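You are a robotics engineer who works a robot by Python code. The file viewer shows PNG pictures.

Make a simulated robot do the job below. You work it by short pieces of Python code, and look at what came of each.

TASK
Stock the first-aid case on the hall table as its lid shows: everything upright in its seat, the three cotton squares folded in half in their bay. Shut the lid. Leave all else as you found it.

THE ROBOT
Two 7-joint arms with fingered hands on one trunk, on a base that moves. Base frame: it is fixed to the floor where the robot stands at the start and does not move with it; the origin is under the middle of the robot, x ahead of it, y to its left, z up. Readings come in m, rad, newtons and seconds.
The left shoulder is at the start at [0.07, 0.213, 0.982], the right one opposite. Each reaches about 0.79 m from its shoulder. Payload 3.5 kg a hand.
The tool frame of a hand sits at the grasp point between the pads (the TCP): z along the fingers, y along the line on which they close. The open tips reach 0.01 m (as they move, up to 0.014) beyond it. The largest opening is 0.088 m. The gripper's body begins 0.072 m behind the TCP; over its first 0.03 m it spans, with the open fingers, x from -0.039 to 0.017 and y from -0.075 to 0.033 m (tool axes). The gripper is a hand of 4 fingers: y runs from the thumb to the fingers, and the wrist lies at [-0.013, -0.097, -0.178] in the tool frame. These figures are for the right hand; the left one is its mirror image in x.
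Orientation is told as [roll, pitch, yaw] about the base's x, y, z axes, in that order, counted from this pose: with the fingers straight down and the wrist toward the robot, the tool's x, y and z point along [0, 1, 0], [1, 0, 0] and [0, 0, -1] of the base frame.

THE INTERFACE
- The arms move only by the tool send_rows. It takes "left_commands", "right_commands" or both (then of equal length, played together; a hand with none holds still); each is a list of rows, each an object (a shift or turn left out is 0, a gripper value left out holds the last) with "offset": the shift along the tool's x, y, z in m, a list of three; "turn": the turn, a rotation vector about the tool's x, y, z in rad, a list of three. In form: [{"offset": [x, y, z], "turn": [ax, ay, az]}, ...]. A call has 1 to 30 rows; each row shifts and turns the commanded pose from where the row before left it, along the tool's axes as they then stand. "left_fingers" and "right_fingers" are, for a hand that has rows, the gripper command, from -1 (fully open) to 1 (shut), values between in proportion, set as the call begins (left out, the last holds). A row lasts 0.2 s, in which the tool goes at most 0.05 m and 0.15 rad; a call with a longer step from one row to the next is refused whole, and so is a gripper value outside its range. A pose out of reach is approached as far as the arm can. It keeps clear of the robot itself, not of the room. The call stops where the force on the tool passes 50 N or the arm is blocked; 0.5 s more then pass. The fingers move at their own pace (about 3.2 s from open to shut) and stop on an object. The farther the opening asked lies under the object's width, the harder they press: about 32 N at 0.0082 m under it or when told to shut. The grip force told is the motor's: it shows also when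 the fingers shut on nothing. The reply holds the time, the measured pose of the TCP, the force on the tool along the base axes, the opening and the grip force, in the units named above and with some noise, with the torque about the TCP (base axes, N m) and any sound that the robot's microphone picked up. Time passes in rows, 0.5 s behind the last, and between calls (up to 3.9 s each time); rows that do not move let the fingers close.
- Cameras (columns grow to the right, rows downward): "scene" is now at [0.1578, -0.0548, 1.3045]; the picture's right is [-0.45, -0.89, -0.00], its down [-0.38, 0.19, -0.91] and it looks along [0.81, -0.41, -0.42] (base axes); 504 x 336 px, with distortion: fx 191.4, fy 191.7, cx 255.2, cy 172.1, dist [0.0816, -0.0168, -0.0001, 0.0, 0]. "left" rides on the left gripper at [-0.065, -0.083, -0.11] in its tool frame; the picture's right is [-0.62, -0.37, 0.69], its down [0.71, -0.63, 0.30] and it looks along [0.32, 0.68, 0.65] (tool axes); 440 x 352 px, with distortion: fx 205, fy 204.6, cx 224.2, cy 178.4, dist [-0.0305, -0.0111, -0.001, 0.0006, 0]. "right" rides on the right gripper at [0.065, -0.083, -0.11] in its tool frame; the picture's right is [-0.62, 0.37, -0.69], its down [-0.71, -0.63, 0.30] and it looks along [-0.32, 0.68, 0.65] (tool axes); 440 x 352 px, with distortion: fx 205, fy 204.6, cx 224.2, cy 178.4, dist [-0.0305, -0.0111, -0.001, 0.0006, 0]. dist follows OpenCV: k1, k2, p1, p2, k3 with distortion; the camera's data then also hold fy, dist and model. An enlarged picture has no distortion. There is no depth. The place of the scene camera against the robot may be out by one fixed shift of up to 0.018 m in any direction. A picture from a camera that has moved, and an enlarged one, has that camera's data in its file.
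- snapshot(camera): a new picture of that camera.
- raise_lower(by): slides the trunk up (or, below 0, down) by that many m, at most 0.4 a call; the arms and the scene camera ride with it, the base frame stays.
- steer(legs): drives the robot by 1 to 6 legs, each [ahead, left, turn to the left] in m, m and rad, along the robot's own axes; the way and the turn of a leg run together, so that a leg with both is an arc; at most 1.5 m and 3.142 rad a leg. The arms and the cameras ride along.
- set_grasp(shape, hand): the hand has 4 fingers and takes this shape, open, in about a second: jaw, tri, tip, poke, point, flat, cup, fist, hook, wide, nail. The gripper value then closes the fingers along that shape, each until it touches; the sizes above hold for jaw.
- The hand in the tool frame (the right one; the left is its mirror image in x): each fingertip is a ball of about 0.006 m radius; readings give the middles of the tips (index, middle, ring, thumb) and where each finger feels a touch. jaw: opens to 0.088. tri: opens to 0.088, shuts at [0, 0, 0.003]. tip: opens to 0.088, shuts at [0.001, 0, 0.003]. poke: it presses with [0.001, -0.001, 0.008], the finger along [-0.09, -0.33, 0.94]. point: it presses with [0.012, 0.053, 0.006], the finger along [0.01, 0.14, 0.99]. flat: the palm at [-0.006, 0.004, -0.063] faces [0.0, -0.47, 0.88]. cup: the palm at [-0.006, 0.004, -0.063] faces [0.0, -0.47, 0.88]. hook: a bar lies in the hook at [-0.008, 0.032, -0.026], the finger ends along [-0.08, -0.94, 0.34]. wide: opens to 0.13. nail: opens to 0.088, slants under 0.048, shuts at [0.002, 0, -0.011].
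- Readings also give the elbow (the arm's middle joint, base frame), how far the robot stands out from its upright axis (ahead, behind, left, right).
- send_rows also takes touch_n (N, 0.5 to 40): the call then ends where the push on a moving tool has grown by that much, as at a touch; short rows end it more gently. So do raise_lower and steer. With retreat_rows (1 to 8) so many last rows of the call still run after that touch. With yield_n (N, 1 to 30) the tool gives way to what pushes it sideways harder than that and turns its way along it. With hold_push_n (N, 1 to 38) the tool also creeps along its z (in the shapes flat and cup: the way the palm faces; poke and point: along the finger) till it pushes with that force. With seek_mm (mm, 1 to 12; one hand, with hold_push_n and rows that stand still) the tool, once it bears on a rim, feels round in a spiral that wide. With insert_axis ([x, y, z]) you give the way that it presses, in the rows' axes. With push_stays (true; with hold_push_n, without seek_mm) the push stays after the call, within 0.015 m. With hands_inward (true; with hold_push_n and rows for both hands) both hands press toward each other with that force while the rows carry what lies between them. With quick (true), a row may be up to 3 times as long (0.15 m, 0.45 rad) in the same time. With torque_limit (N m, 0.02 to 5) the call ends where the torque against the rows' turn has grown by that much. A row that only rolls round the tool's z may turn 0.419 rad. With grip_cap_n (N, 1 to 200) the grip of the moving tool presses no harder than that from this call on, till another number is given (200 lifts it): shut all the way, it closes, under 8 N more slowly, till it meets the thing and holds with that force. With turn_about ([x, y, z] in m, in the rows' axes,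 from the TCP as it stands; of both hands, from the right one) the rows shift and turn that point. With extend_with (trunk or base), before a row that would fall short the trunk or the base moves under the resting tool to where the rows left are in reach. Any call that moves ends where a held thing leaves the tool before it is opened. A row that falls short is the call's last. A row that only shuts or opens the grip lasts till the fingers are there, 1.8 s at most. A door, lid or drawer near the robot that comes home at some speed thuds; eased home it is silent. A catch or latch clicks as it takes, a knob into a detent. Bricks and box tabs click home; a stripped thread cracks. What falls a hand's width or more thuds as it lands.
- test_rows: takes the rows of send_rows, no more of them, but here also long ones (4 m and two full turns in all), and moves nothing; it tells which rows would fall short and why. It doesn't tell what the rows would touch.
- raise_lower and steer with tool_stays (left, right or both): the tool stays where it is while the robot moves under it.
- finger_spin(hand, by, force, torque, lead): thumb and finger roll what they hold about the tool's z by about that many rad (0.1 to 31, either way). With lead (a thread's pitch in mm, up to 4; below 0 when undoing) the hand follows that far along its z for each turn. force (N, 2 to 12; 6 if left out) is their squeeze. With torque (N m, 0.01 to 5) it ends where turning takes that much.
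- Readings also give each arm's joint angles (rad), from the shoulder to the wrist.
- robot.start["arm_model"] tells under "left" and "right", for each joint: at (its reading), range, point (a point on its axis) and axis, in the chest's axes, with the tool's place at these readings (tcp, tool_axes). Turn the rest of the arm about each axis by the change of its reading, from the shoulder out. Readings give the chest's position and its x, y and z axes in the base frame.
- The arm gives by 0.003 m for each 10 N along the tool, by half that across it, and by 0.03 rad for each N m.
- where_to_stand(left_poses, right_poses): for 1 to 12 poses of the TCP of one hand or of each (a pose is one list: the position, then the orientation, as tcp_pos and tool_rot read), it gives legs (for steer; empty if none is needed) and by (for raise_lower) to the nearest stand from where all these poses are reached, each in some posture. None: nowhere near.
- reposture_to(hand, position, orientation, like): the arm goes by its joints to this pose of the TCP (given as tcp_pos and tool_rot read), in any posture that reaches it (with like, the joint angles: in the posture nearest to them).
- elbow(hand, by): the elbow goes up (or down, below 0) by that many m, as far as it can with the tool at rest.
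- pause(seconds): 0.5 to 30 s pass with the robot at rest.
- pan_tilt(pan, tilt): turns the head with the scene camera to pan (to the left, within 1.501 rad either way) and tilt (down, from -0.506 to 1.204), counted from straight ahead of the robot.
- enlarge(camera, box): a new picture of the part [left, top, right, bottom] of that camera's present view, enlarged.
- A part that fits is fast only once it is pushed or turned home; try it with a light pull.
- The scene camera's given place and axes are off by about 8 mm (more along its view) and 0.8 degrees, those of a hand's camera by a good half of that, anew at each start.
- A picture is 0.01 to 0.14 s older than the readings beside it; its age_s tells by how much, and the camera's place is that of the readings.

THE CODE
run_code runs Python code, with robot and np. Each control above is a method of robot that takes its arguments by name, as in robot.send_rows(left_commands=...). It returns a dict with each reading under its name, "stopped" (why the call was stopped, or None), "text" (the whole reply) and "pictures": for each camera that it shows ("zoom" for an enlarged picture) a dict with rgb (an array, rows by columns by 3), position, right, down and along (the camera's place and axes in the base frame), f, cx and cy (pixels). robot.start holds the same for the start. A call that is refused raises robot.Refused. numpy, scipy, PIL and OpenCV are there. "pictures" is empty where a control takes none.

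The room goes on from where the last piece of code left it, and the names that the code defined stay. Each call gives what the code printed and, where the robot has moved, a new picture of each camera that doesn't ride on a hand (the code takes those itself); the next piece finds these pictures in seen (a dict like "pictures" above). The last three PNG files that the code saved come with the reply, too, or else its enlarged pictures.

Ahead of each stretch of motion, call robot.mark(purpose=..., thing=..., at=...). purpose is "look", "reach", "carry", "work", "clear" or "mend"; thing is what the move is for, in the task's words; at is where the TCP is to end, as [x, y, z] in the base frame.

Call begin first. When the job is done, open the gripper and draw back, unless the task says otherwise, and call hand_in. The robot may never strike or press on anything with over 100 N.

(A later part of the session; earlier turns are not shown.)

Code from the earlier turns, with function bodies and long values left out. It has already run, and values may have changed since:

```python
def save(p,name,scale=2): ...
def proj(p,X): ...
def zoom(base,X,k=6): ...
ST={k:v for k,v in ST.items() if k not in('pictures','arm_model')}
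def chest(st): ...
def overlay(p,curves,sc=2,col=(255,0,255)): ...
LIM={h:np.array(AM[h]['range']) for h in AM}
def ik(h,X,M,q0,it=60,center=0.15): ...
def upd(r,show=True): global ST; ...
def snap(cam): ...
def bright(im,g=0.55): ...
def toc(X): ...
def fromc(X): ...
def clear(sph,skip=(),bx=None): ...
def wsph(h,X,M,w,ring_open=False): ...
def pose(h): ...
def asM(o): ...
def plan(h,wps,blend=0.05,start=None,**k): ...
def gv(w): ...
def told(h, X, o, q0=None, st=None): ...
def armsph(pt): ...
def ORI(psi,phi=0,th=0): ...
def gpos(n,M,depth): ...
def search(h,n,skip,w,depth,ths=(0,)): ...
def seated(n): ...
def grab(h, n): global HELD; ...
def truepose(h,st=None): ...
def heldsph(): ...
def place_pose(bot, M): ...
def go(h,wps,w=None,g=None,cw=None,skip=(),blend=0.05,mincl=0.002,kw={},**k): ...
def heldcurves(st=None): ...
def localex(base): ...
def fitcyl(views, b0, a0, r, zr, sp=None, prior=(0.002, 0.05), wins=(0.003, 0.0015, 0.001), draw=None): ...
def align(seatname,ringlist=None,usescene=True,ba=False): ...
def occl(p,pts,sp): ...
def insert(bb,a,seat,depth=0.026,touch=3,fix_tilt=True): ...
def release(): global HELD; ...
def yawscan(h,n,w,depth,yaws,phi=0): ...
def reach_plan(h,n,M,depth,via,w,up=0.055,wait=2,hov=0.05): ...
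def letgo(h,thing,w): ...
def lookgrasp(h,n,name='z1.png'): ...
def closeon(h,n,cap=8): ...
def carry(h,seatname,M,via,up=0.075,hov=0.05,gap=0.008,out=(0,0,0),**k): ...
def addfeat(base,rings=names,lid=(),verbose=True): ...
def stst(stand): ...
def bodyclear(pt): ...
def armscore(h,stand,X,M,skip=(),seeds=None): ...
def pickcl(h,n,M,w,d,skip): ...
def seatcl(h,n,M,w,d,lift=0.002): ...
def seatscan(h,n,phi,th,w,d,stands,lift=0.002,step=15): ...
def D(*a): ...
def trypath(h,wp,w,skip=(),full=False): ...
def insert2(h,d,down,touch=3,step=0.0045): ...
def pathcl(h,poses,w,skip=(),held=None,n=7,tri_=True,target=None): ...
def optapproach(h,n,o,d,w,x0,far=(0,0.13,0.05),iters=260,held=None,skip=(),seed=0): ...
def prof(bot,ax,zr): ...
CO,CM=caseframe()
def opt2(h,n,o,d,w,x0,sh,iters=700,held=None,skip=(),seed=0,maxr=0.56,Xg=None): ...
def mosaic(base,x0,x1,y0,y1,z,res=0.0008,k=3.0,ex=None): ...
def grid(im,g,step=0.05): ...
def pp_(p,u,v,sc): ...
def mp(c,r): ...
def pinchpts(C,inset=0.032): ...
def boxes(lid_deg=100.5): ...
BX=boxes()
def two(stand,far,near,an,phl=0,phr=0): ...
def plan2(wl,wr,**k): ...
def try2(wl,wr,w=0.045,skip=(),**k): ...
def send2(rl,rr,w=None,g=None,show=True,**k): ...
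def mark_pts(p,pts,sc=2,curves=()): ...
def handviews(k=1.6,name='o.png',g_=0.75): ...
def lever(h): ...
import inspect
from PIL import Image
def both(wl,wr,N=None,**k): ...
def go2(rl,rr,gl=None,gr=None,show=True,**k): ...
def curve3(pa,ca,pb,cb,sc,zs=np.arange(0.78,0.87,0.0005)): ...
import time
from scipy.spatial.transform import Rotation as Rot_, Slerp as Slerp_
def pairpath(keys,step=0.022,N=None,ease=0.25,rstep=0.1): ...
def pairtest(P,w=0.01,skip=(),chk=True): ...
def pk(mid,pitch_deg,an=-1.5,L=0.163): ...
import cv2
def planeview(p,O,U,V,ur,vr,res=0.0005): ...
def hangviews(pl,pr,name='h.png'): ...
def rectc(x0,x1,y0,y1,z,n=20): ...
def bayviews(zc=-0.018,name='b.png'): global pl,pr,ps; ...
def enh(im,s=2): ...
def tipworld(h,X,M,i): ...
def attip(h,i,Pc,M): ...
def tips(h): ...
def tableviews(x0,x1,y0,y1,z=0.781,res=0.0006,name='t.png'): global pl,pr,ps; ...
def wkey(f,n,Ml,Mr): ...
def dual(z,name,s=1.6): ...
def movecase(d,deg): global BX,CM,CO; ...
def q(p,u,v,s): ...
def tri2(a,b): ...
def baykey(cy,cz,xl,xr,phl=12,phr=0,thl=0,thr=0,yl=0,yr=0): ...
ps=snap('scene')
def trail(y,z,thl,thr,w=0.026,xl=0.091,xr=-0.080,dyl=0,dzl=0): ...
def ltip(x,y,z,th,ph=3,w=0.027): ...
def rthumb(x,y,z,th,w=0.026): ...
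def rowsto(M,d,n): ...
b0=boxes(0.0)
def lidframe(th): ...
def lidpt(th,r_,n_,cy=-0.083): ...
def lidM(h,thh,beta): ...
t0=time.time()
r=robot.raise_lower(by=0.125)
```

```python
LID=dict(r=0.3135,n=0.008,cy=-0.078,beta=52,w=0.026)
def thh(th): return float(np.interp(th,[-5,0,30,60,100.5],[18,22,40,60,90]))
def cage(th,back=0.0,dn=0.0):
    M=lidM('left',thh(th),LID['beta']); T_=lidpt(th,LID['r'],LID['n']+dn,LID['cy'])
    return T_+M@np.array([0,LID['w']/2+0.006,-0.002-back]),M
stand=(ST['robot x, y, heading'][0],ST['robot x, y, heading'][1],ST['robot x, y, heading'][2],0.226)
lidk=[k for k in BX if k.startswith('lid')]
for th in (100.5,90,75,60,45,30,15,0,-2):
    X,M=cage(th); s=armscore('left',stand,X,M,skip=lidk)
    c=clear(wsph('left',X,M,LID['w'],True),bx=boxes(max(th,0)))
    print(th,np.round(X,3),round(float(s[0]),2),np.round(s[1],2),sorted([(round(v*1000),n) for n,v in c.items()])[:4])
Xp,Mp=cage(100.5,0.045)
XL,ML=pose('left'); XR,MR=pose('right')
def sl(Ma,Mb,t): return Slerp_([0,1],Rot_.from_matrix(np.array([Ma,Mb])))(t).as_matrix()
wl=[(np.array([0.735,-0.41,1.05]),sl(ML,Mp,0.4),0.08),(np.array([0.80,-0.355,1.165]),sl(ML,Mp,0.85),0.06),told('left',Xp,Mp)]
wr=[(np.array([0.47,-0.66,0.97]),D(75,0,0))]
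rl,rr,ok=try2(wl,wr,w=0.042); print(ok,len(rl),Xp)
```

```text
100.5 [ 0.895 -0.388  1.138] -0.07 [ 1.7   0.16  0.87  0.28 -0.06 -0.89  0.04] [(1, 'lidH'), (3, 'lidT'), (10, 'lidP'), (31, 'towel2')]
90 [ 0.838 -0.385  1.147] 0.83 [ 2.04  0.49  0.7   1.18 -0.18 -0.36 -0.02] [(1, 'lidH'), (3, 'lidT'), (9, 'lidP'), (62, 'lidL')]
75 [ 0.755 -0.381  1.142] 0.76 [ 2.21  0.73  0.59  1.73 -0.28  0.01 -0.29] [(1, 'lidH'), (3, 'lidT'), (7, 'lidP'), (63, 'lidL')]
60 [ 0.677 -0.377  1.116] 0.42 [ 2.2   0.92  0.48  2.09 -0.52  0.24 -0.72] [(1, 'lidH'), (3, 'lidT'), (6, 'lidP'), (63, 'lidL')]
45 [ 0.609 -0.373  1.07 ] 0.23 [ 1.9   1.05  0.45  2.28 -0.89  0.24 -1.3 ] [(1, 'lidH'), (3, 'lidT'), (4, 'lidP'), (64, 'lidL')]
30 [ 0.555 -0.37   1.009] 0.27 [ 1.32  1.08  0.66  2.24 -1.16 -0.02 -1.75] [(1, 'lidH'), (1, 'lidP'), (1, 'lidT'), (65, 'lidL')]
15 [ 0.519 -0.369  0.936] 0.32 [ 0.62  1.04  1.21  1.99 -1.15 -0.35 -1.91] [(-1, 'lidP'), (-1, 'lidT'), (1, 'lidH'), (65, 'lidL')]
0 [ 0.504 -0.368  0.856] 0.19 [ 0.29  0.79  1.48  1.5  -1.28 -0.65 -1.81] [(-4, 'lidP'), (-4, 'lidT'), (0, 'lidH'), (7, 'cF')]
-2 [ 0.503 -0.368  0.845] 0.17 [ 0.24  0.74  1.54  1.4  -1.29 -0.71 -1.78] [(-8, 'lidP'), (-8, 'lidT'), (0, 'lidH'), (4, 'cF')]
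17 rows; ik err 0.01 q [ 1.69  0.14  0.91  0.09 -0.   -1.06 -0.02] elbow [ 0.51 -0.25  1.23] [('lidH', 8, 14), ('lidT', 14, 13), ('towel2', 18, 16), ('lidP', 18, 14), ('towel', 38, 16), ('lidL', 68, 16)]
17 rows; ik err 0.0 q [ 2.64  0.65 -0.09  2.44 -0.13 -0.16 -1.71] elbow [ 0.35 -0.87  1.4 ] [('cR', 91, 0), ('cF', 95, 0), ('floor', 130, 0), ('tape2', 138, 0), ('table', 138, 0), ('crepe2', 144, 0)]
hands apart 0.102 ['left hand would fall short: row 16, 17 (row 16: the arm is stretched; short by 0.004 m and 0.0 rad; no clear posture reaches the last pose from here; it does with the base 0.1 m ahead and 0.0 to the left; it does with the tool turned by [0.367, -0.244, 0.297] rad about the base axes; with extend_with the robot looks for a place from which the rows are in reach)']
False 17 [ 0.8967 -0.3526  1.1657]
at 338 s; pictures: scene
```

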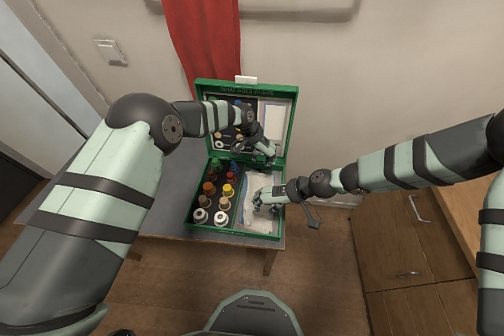

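```python
LID=dict(r=0.3125,n=0.008,cy=-0.075,beta=48,w=0.030)
def thh(th): return float(np.interp(th,[-5,0,30,60,85,100.5],[18,22,40,58,72,78]))
for th in (100.5,90,75,60,45,30,15,0,-2):
    X,M=cage(th); s=armscore('left',stand,X,M,skip=lidk)
    c=clear(wsph('left',X,M,LID['w'],True),bx=boxes(max(th,0)))
    r_,n_,a_=lidframe(th); H=fromc([0.152,0,0.021]); s2=LID['w']/2+0.006
    tp=[X+M@np.array(t) -H for t in ([-0.005,s2,0.003],[0.009,s2,0.003],[0.023,s2,0])]
    print(th,np.round(X,3),round(float(s[0]),2),np.round(s[1],2),sorted([(round(v*1000),n) for n,v in c.items()])[:3],[(round(t@r_,3),round(t@n_,3)) for t in tp])
Xp,Mp=cage(100.5,0.04)
wl=[(np.array([0.735,-0.41,1.05]),sl(ML,Mp,0.4),0.08),(np.array([0.795,-0.355,1.17]),sl(ML,Mp,0.85),0.06),told('left',Xp,Mp)]
wr=[(np.array([0.53,-0.71,0.96]),MR)]
rl,rr,ok=try2(wl,wr,w=0.042); print(ok,len(rl),Xp)
```

```text
100.5 [ 0.896 -0.385  1.141] 0.36 [ 1.85  0.31  0.75  0.71 -0.2  -0.52 -0.04] [(2, 'lidT'), (3, 'lidH'), (16, 'lidP')] [(np.float64(0.331), np.float64(0.046)), (np.float64(0.322), np.float64(0.05)), (np.float64(0.314), np.float64(0.053))]
90 [ 0.839 -0.382  1.15 ] 0.9 [ 2.07  0.51  0.66  1.27 -0.21 -0.22 -0.14] [(2, 'lidT'), (3, 'lidH'), (14, 'lidP')] [(np.float64(0.327), np.float64(0.048)), (np.float64(0.317), np.float64(0.05)), (np.float64(0.309), np.float64(0.053))]
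75 [ 0.757 -0.378  1.144] 0.74 [ 2.23  0.73  0.57  1.77 -0.28  0.09 -0.38] [(2, 'lidT'), (3, 'lidH'), (11, 'lidP')] [(np.float64(0.322), np.float64(0.049)), (np.float64(0.312), np.float64(0.051)), (np.float64(0.303), np.float64(0.052))]
60 [ 0.679 -0.374  1.117] 0.39 [ 2.23  0.92  0.47  2.12 -0.5   0.31 -0.77] [(2, 'lidT'), (3, 'lidH'), (9, 'lidP')] [(np.float64(0.317), np.float64(0.05)), (np.float64(0.307), np.float64(0.05)), (np.float64(0.298), np.float64(0.051))]
45 [ 0.611 -0.37   1.071] 0.2 [ 1.92  1.05  0.44  2.31 -0.88  0.31 -1.37] [(2, 'lidT'), (4, 'lidH'), (6, 'lidP')] [(np.float64(0.313), np.float64(0.05)), (np.float64(0.302), np.float64(0.049)), (np.float64(0.294), np.float64(0.049))]
30 [ 0.557 -0.368  1.01 ] 0.22 [ 1.32  1.09  0.66  2.29 -1.16  0.05 -1.83] [(2, 'lidH'), (2, 'lidT'), (3, 'lidP')] [(np.float64(0.308), np.float64(0.05)), (np.float64(0.298), np.float64(0.048)), (np.float64(0.29), np.float64(0.047))]
15 [ 0.521 -0.366  0.937] 0.31 [ 0.6   1.05  1.22  2.03 -1.15 -0.3  -1.99] [(0, 'lidP'), (0, 'lidT'), (1, 'lidH')] [(np.float64(0.304), np.float64(0.049)), (np.float64(0.294), np.float64(0.046)), (np.float64(0.286), np.float64(0.044))]
0 [ 0.506 -0.365  0.858] 0.19 [ 0.27  0.8   1.48  1.55 -1.28 -0.6  -1.89] [(-3, 'lidP'), (-3, 'lidT'), (-1, 'lidH')] [(np.float64(0.3), np.float64(0.048)), (np.float64(0.29), np.float64(0.044)), (np.float64(0.282), np.float64(0.041))]
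-2 [ 0.505 -0.365  0.847] 0.17 [ 0.23  0.76  1.53  1.46 -1.3  -0.65 -1.86] [(-7, 'lidP'), (-6, 'lidT'), (2, 'cF')] [(np.float64(0.299), np.float64(0.048)), (np.float64(0.29), np.float64(0.044)), (np.float64(0.282), np.float64(0.041))]
16 rows; ik err 0.0 q [ 1.87  0.38  0.87  0.7  -0.07 -0.61 -0.16] elbow [ 0.49 -0.18  1.27] [('lidH', 11, 13), ('lidT', 25, 15), ('towel2', 26, 15), ('lidP', 28, 13), ('towel', 47, 15), ('lidL', 72, 15)]
16 rows; ik err 0.0 q [ 2.42  0.68 -0.2   2.   -0.49 -0.64 -1.85] elbow [ 0.38 -0.88  1.36] [('cR', 90, 1), ('cF', 95, 0), ('floor', 130, 0), ('table', 138, 0), ('tape2', 139, 0), ('crepe2', 144, 0)]
hands apart 0.102 ['every row is in reach']
True 16 [ 0.8921 -0.3552  1.1676]
at 338 s; pictures: scene
```

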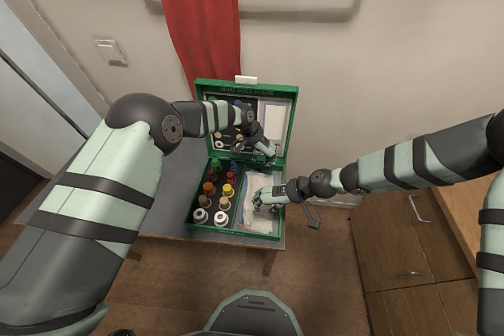

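```python
robot.mark(purpose='reach',thing='lid of the first-aid case',at=[float(v) for v in cage(100.5)[0]])
r=go2(rl,rr,gl=gv(0.042),gr=gv(0.05))
pl=snap('left'); ps=snap('scene')
def boxcurves(b):
    c,R,hs=b; out=[]
    for ax in range(3):
        o=[i for i in range(3) if i!=ax]
        for s1 in (-1,1):
            for s2 in (-1,1):
                P=np.zeros((25,3)); P[:,ax]=np.linspace(-1,1,25)*hs[ax]; P[:,o[0]]=s1*hs[o[0]]; P[:,o[1]]=s2*hs[o[1]]
                out.append(c+P@R.T)
    return out
cv_=boxcurves(BX['lidH'])+boxcurves(BX['lidT'])
o=overlay(pl,cv_,3); (o if hasattr(o,'save') else Image.fromarray(o)).save('o1.png')
z=zoom(ps,np.array([0.885,-0.385,1.14]),6); o=overlay(z,cv_,2); (o if hasattr(o,'save') else Image.fromarray(o)).save('o2.png')
z=zoom(ps,fromc([0,-0.08,0.0]),3.6); save(z,'z.png',2.4)
```

```text
t 342.7 stopped None
  left [ 0.8915 -0.3562  1.1659] [-0.836 -0.204 -0.056] F [-1.1  0.  -0.6] w 0.0415 g 0.0
  right [ 0.5284 -0.7103  0.9615] [ 0.002 -0.204  1.512] F [ 0.3 -0.4  0.1] w 0.0505 g 0.0
at 343 s; pictures: scene, o1.png, o2.png, z.png
```

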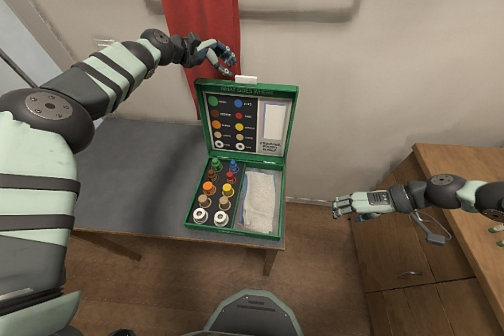

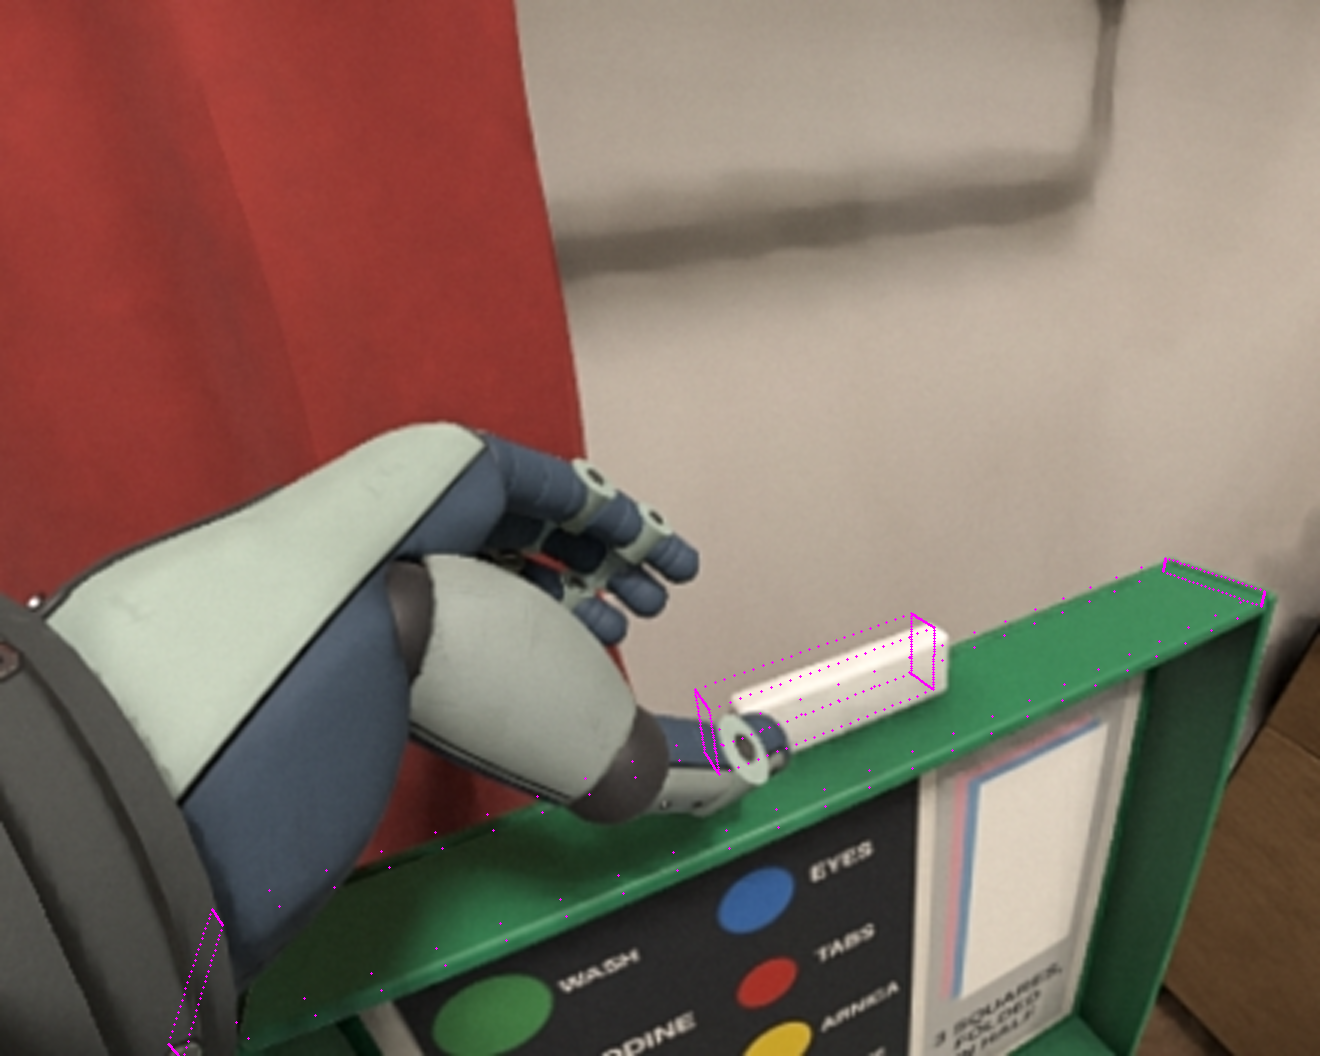

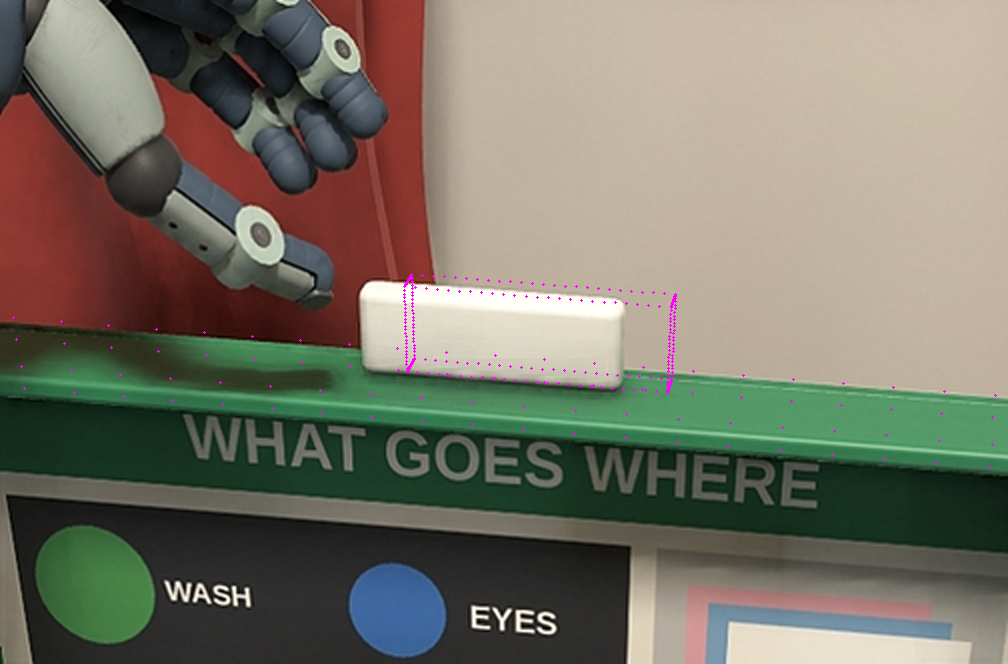

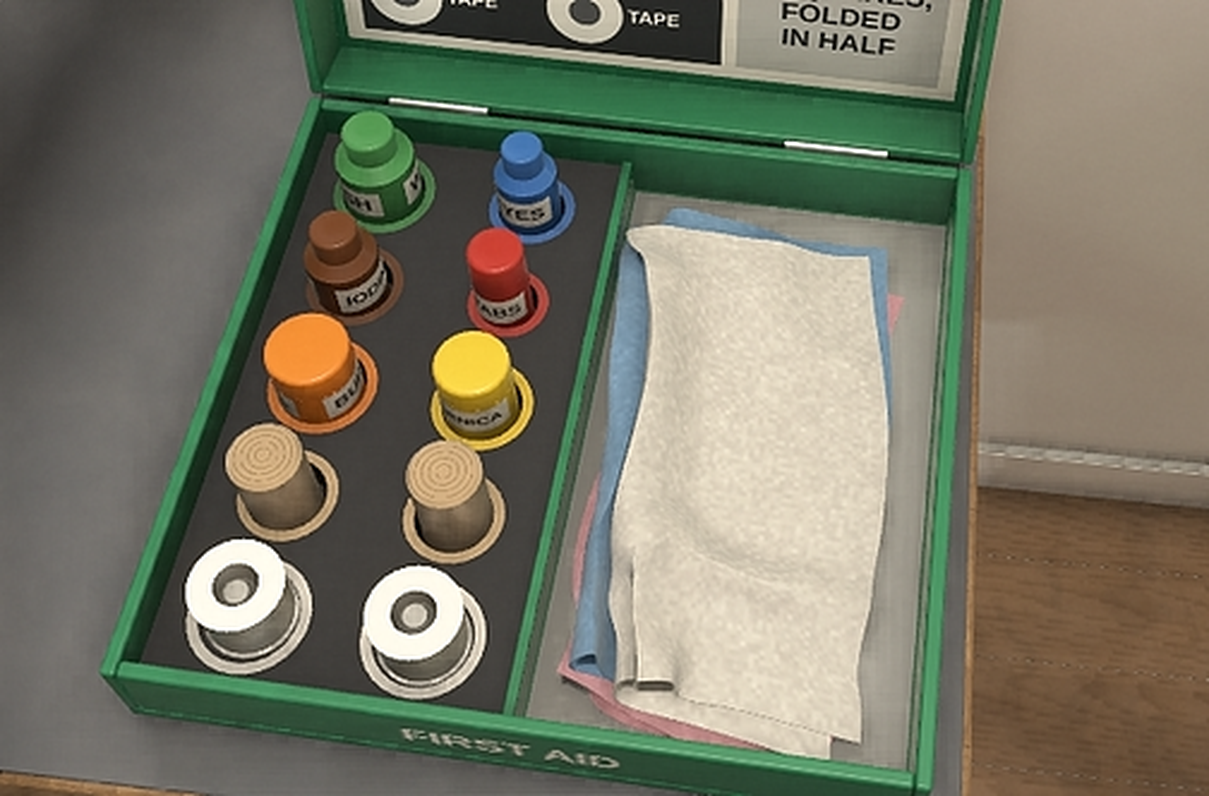

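```python
X0,M0=cage(100.5); a=told('left',X0,M0)
rl=plan('left',[(a[0],a[1])],N=5)[0]
r=go2(rl,None,gl=gv(0.030))
F0=np.array(ST['left_contact_force'])
def arcrows(ths,dn=0.0):
    X,M=pose('left'); rows=[]; Xs=[];Ms=[]
    for th in ths:
        Xn,Mn=told('left',*cage(th,dn=dn))
        rows.append({'offset':[float(v) for v in M.T@(Xn-X)],'turn':[float(v) for v in Rot_.from_matrix(M.T@Mn).as_rotvec()]}); X,M=Xn,Mn
    return rows
pl=snap('left'); save(pl,'l0.png',2)
if np.linalg.norm(F0-np.array([-1.1,0,-0.6]))<2.0:
    robot.mark(purpose='work',thing='lid of the first-aid case',at=[float(v) for v in cage(0)[0]])
    r=go2(arcrows(np.linspace(99.5,93,7)),None,touch_n=4)
pl=snap('left'); ps=snap('scene'); save(pl,'l.png',2)
z=zoom(ps,np.array([0.75,-0.39,0.98]),2.4); save(z,'z.png',2)
```

```text
t 344.0 stopped None
  left [ 0.8949 -0.3858  1.1384] [-0.836 -0.204 -0.056] F [-0.3  0.3 -0.4] w 0.0288 g 0.1
  right [ 0.5284 -0.7104  0.9615] [ 0.002 -0.204  1.512] F [ 0.3 -0.2 -0.1] w 0.0505 g 0.0
t 346.1 stopped None
  left [ 0.8535 -0.384   1.1457] [-0.834 -0.251 -0.047] F [ 0.3  0.  -0.1] w 0.0295 g 0.1
  right [ 0.5289 -0.7111  0.9619] [ 0.002 -0.204  1.512] F [ 0.2 -0.4 -0.1] w 0.0505 g 0.0
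at 346 s; pictures: scene, l0.png, l.png, z.png
```

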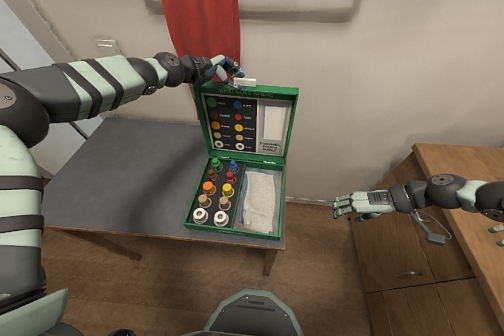

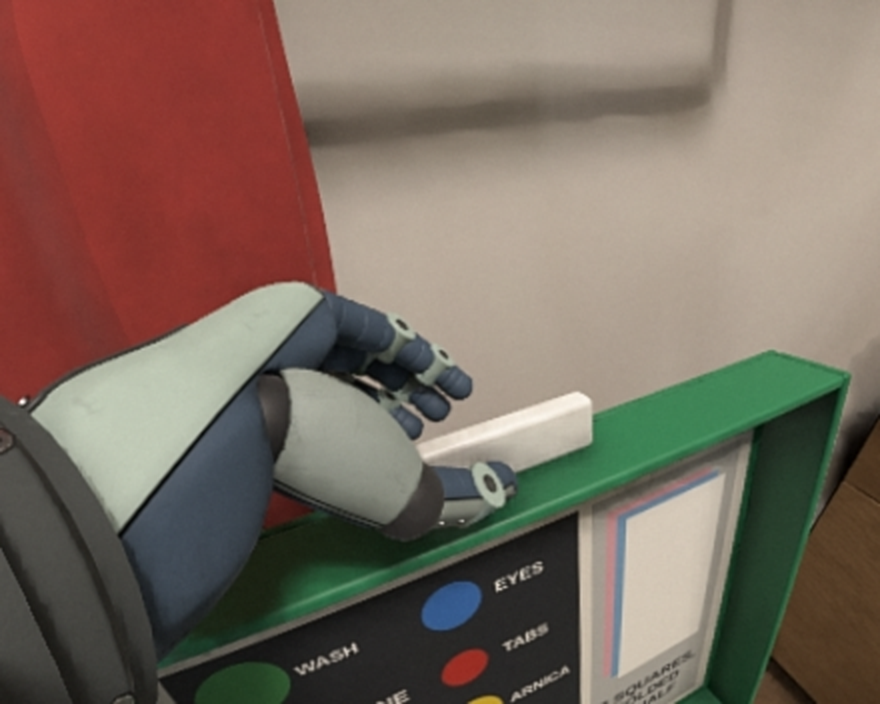

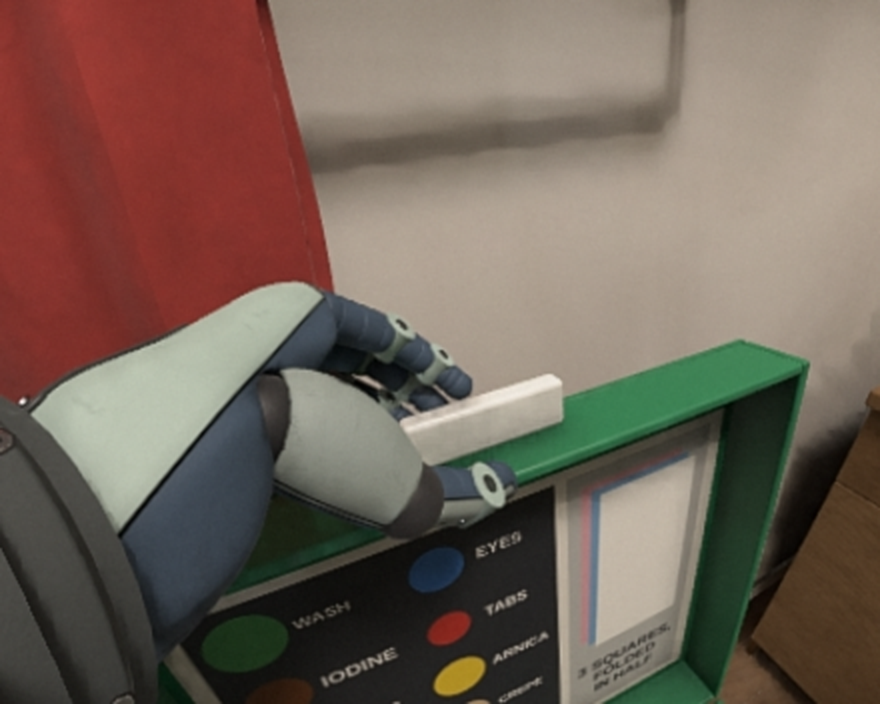

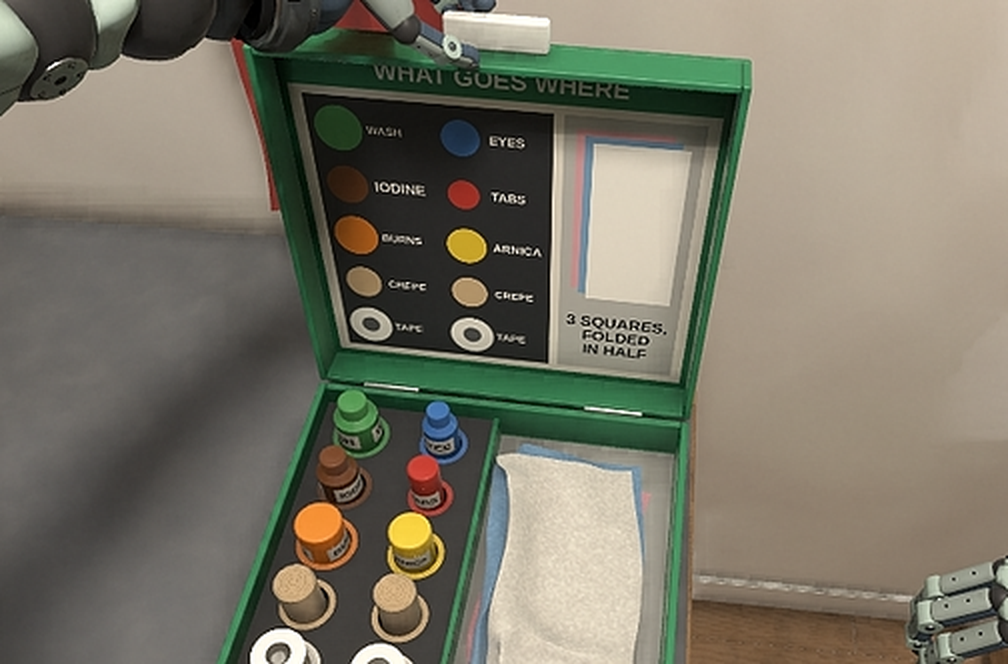

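```python
LID['r']=0.314
N=17; t=(np.arange(N)+.5)/N; v=np.minimum(1,np.minimum(t,1-t)/0.2); s=np.cumsum(v)/v.sum()
rows=arcrows(93-(93-35)*s)
print(robot.test_rows(left_commands=rows)['text'][:50], max(np.linalg.norm(r_['offset']) for r_ in rows))
r=go2(rows,None); print(ST['left_fingertips'],ST['left_joint angles'])
pl=snap('left'); ps=snap('scene'); save(pl,'l.png',2)
z=zoom(ps,np.array([0.62,-0.39,0.92]),2.4); save(z,'z.png',2)
```

```text
every row is in reach
left fingertips at the last  0.023586995507365306
t 350.1 stopped None
  left [ 0.571  -0.3681  1.0307] [-0.843 -0.817 -0.049] F [-2.9  0.2 -0.1] w 0.0295 g 0.1
  right [ 0.5285 -0.7107  0.9622] [ 0.002 -0.204  1.512] F [ 0.2 -0.7  0. ] w 0.0505 g 0.0
[[-0.0051, 0.0207, 0.0042], [0.0092, 0.0206, 0.0049], [0.0231, 0.0212, 0.0], [-0.001, -0.0223, 0.0031]] [1.59, 1.045, 0.466, 2.318, -1.162, 0.148, -1.696]
at 350 s; pictures: scene, l.png, z.png
```

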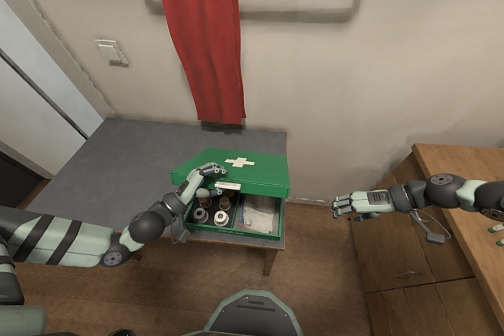

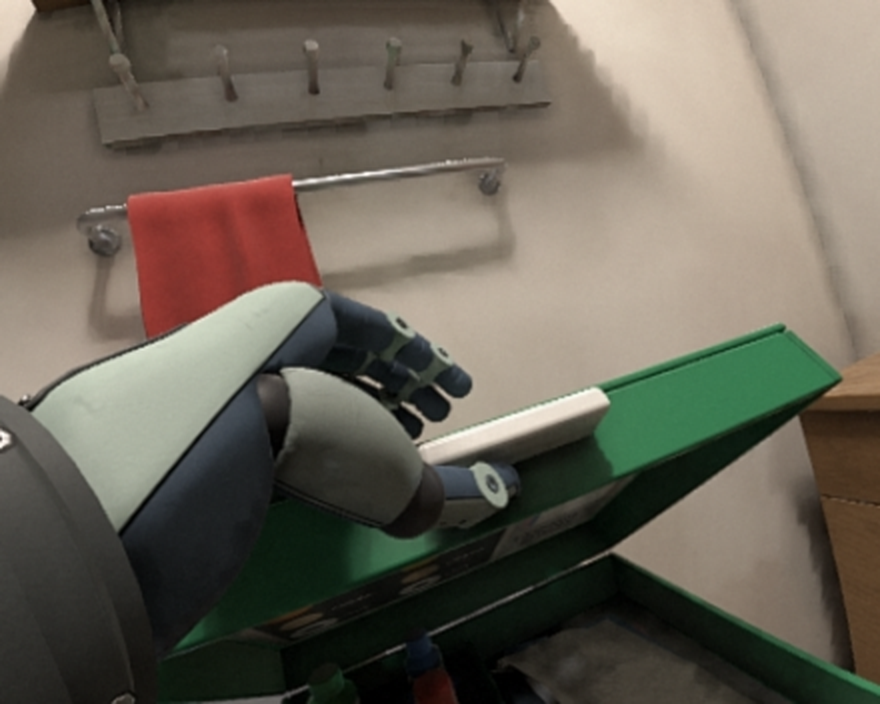

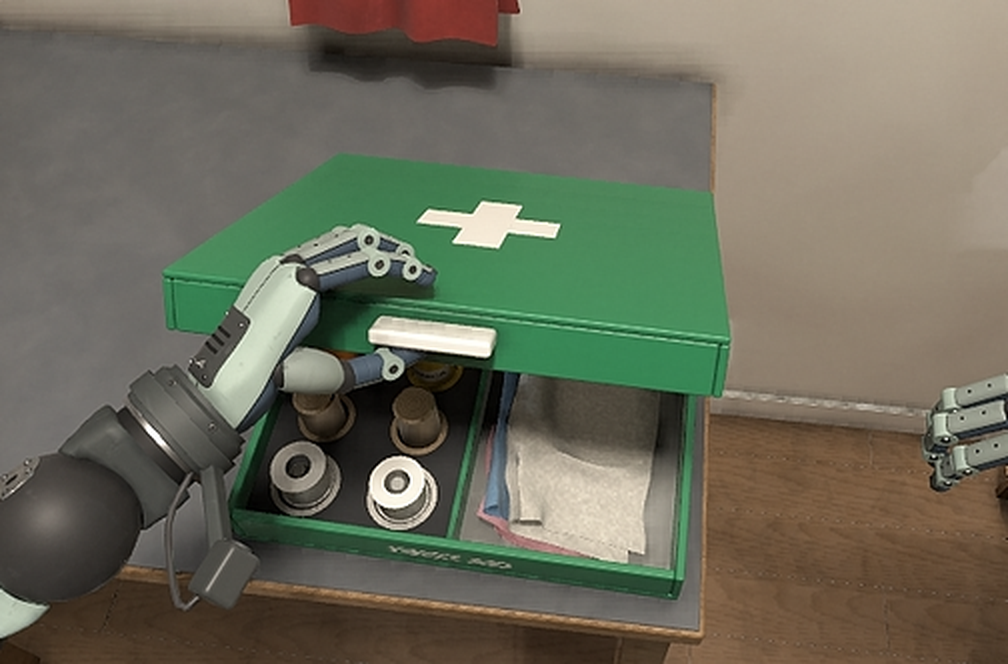

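```python
ths=[34,31.5,28,24,20,16,12.5,9.5,7,5,3.5,2.4,1.5,0.8,0.2]
rows=arcrows(ths)
print(robot.test_rows(left_commands=rows)['text'][:50])
r=go2(rows,None); print(ST['left_fingertips'],ST['left_joint angles'],[l for l in r['text'].split('\n') if 'sound' in l or 'heard' in l or 'click' in l])
pl=snap('left'); ps=snap('scene'); save(pl,'l.png',2)
z=zoom(ps,np.array([0.56,-0.39,0.85]),3.2); save(z,'z.png',2)
```

```text
every row is in reach
left fingertips at the last 
t 353.6 stopped None
  left [ 0.5039 -0.3651  0.8612] [-0.847 -1.192 -0.047] F [-2.1  0.2  7.2] w 0.0298 g 0.1
  right [ 0.5285 -0.7111  0.9619] [ 0.002 -0.204  1.512] F [ 0.3 -0.6 -0.1] w 0.0505 g 0.0
[[-0.0051, 0.0207, 0.0042], [0.009, 0.0233, 0.0042], [0.0232, 0.0243, 0.0015], [-0.0002, -0.0221, 0.003]] [0.374, 0.791, 1.326, 1.525, -1.386, -0.543, -1.843] []
at 354 s; pictures: scene, l.png, z.png
```

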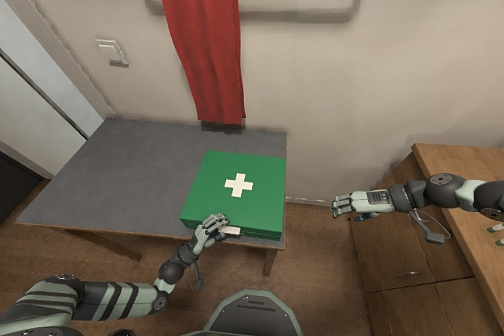

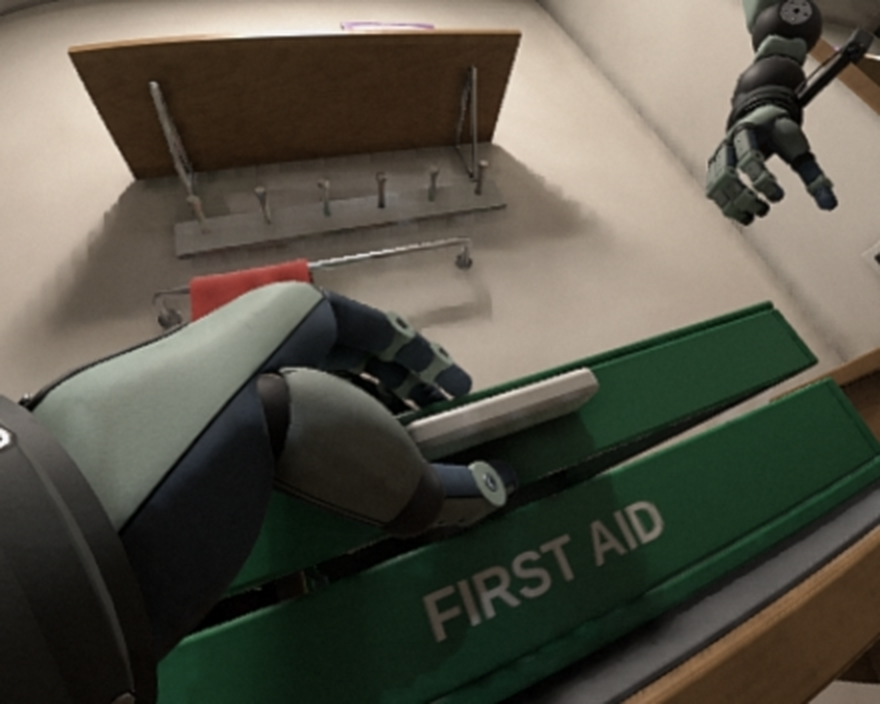

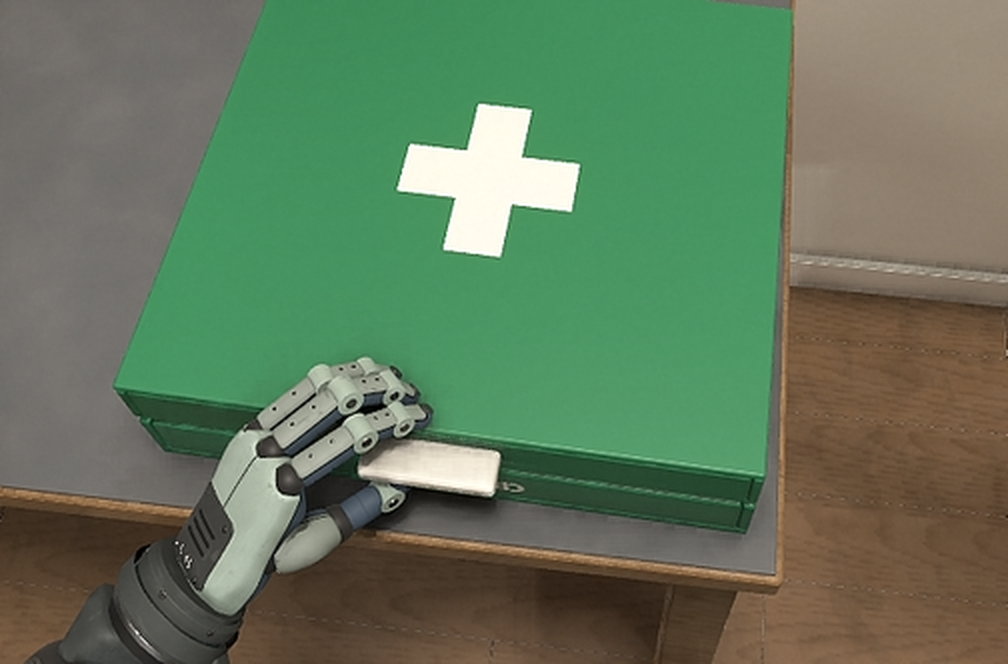

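```python
z4=robot.enlarge(camera='left',box=[100,170,440,330])['pictures']['zoom']; Image.fromarray(bright(cv2.resize(z4['rgb'],None,fx=3,fy=3,interpolation=cv2.INTER_CUBIC),0.55)).save('z4.png')
pr=snap('right'); Image.fromarray(bright(cv2.resize(pr['rgb'],None,fx=3,fy=3,interpolation=cv2.INTER_CUBIC),0.7)).save('r.png')
for th in (0,1.0,1.5,2.0):
    print(th,np.round(np.array(proj(pl,np.array([lidpt(th,0.303,0,-0.249),lidpt(th,0.303,0.035,-0.249),fromc([-0.151,-0.249,0.020])])))[:,:2]*2))
print(r['text'])
```

```text
0 [[821. 384.]
 [777. 324.]
 [823. 386.]]
1.0 [[814. 375.]
 [769. 316.]
 [823. 386.]]
1.5 [[811. 370.]
 [766. 312.]
 [823. 386.]]
2.0 [[807. 365.]
 [762. 308.]
 [823. 386.]]
time: 353.6
left_tcp_pos: [0.5039, -0.3651, 0.8612]
left_tool_rot: [-0.847, -1.192, -0.047]
left_contact_force: [-2.1, 0.2, 7.2]
left_moment: [0.03, -0.2, 0.03]
left_width: 0.0298
left_grasp_force: 0.1
left_shape: jaw
left_fingertips: [[-0.0051, 0.0207, 0.0042], [0.009, 0.0233, 0.0042], [0.0232, 0.0243, 0.0015], [-0.0002, -0.0221, 0.003]]
left_touch: [-, [0.0101, 0.0192, 0.0043], [0.0233, 0.0221, 0.002], -]
left_joint angles: [0.374, 0.791, 1.326, 1.525, -1.386, -0.543, -1.843]
left_elbow: [0.2891, -0.0729, 0.9942]
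right_tcp_pos: [0.5285, -0.7111, 0.9619]
right_tool_rot: [0.002, -0.204, 1.512]
right_contact_force: [0.3, -0.6, -0.1]
right_moment: [0.07, 0.04, 0.02]
right_width: 0.0505
right_grasp_force: 0.0
right_shape: jaw
right_fingertips: [[0.005, 0.0309, 0.0036], [-0.0092, 0.0306, 0.0027], [-0.0221, 0.0309, -0.0005], [-0.0003, -0.0313, 0.0025]]
right_joint angles: [2.431, 0.721, -0.166, 1.984, -0.422, -0.66, -1.868]
right_elbow: [0.3732, -0.8879, 1.3559]
left joints allow a turn about the tool's z of: [1.396, -2.094]
trunk travel left (down, up): [-0.772, 0.068]
robot x, y, heading: [0.1443, -0.4753, -0.007]
stands out: [0.44, 0.26, 0.47, 0.48]
chest position: [0.1423, -0.4762, 1.2085]
chest axes: [[1.0, -0.0047, -0.0011], [0.0047, 1.0, 0.0005], [0.0011, -0.0006, 1.0]]
head pan, tilt: [0.098, 0.949]
at 354 s; pictures: z4.png, r.png
```

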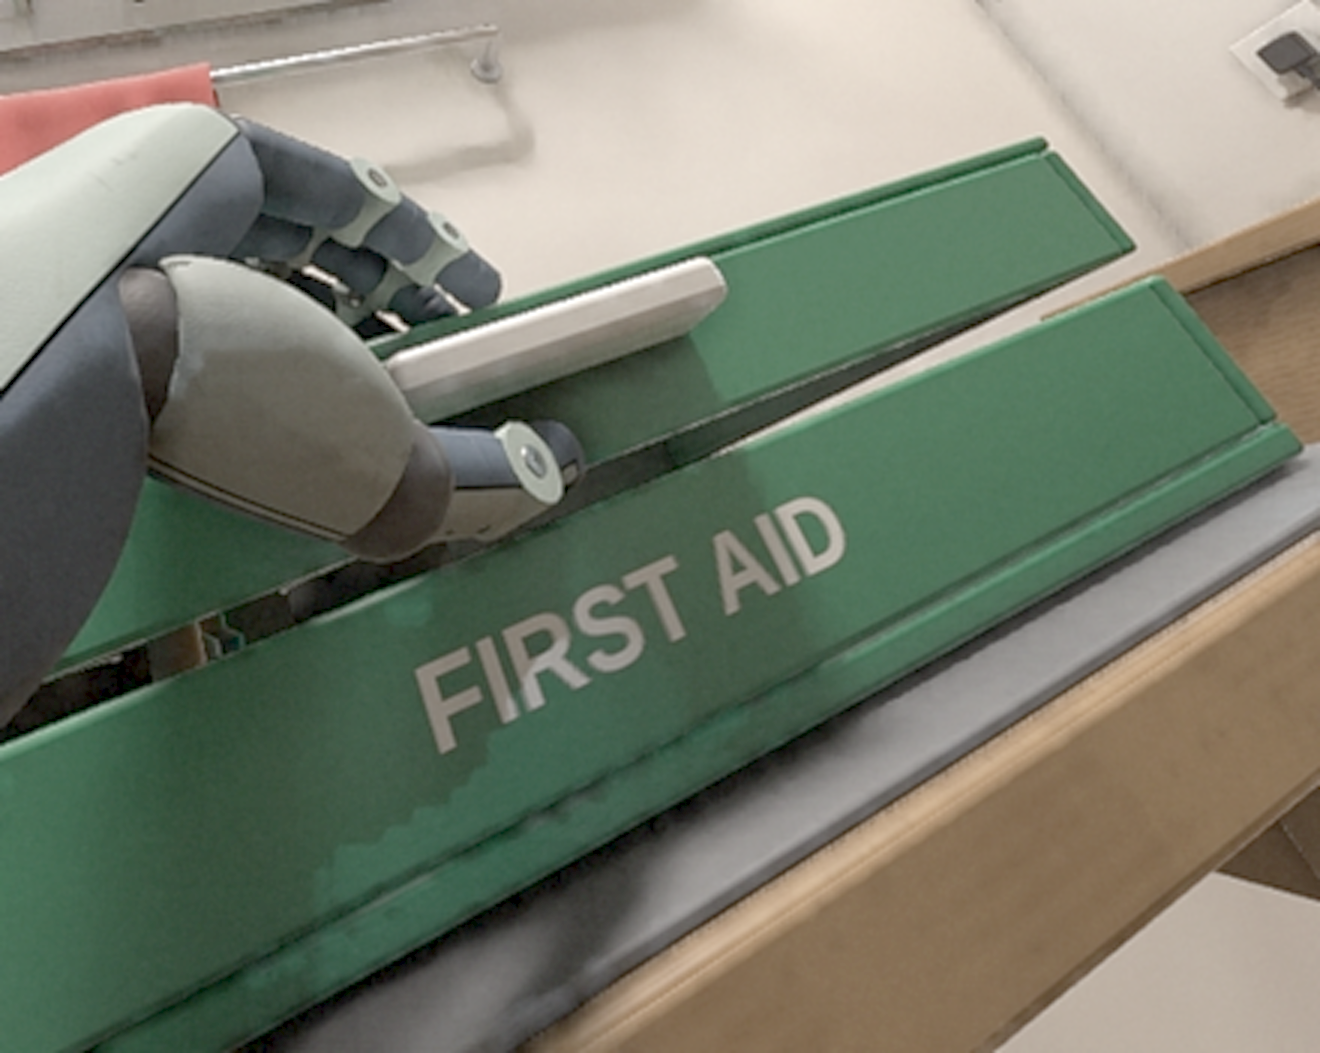

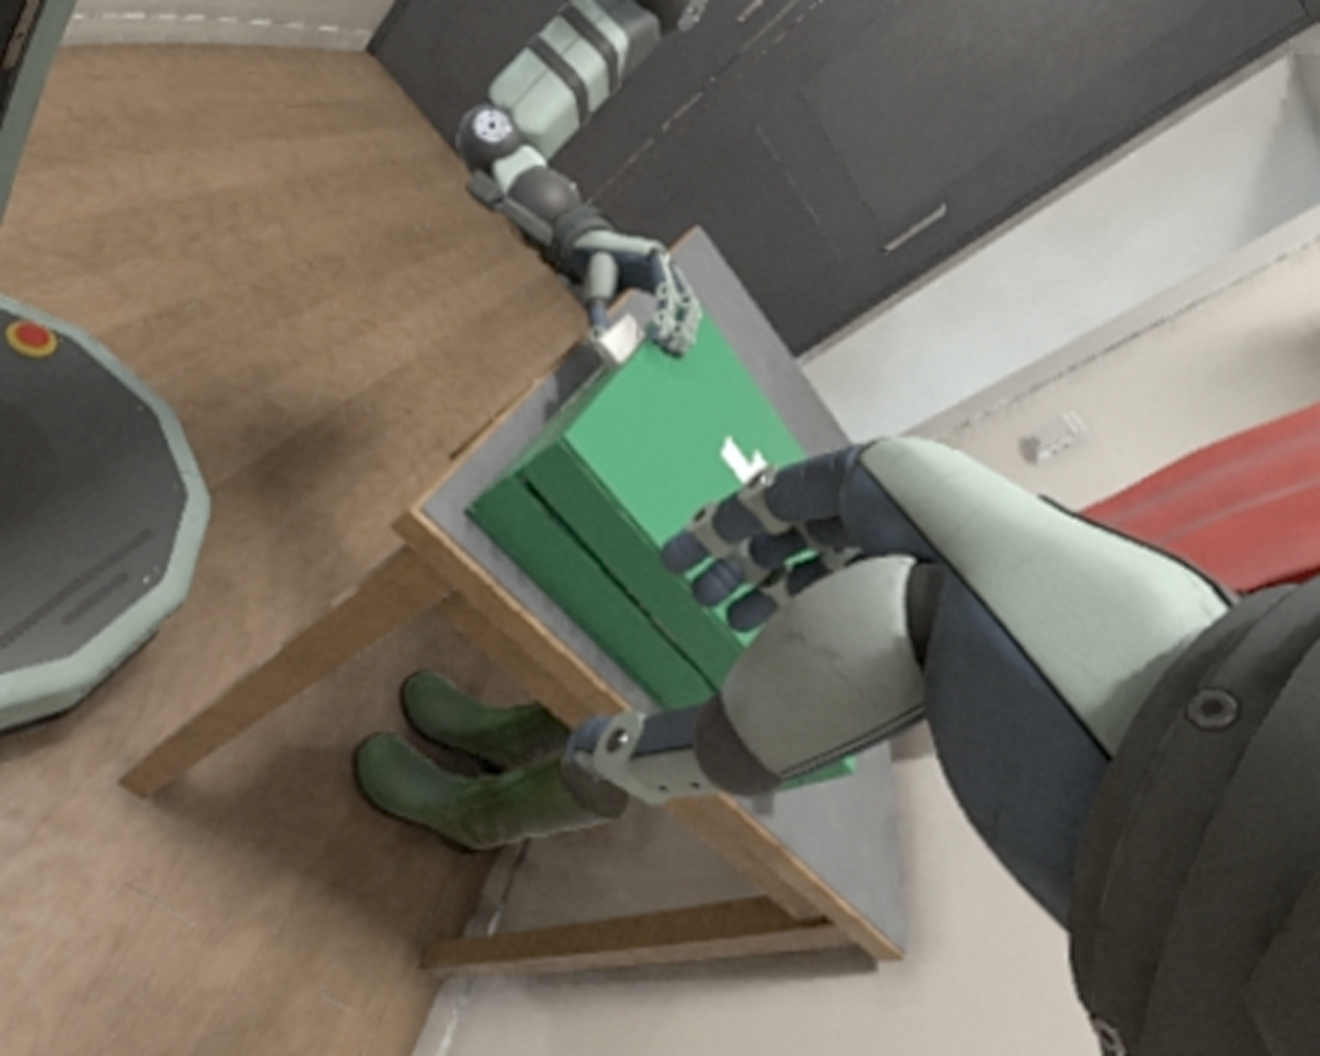

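```python
XL,ML=pose('left')
rows=rowsto(ML,[0,0,-0.015],6)
print(robot.test_rows(left_commands=rows)['text'][:80])
robot.mark(purpose='work',thing='lid of the first-aid case',at=[float(v) for v in XL+[0,0,-0.012]])
r=go2(rows,None,touch_n=16)
print([l for l in r['text'].split('\n') if any(k in l for k in ('sound','heard','click','touch','left_fingertips','stopp'))], [k for k in r if k not in ST])
pl=snap('left'); ps=snap('scene'); save(pl,'l.png',2)
z=zoom(ps,np.array([0.56,-0.39,0.85]),3.2); save(z,'z.png',2)
```

```text
every row is in reach
left fingertips at the last pose, as now bent (base frame)
t 355.6 stopped stopped in row 6 (left hand): the force on the tool changed by as much as was asked; the commanded pose now lies on the row's line, as far along as the tool got
  left [ 0.5046 -0.3654  0.858 ] [-0.85  -1.236 -0.042] F [-0.7 -2.4 14. ] w 0.0304 g 0.0
  right [ 0.5284 -0.7117  0.9621] [ 0.002 -0.206  1.51 ] F [ 0.1 -0.4  0.5] w 0.0505 g 0.1
['left_fingertips: [[-0.005, 0.0205, 0.0035], [0.0102, 0.0199, 0.0026], [0.0227, 0.0216, 0.0007], [-0.0016, -0.0226, 0.0029]]', 'left_touch: [-, [0.0108, 0.0166, 0.0033], [0.0242, 0.0185, -0.0001], [0.0036, -0.0253, 0.0102]]', 'heard: click', "stopped in row 6 (left hand): the force on the tool changed by as much as was asked; the commanded pose now lies on the row's line, as far along as the tool got"] ['text', 'pictures']
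at 356 s; pictures: scene, l.png, z.png
```

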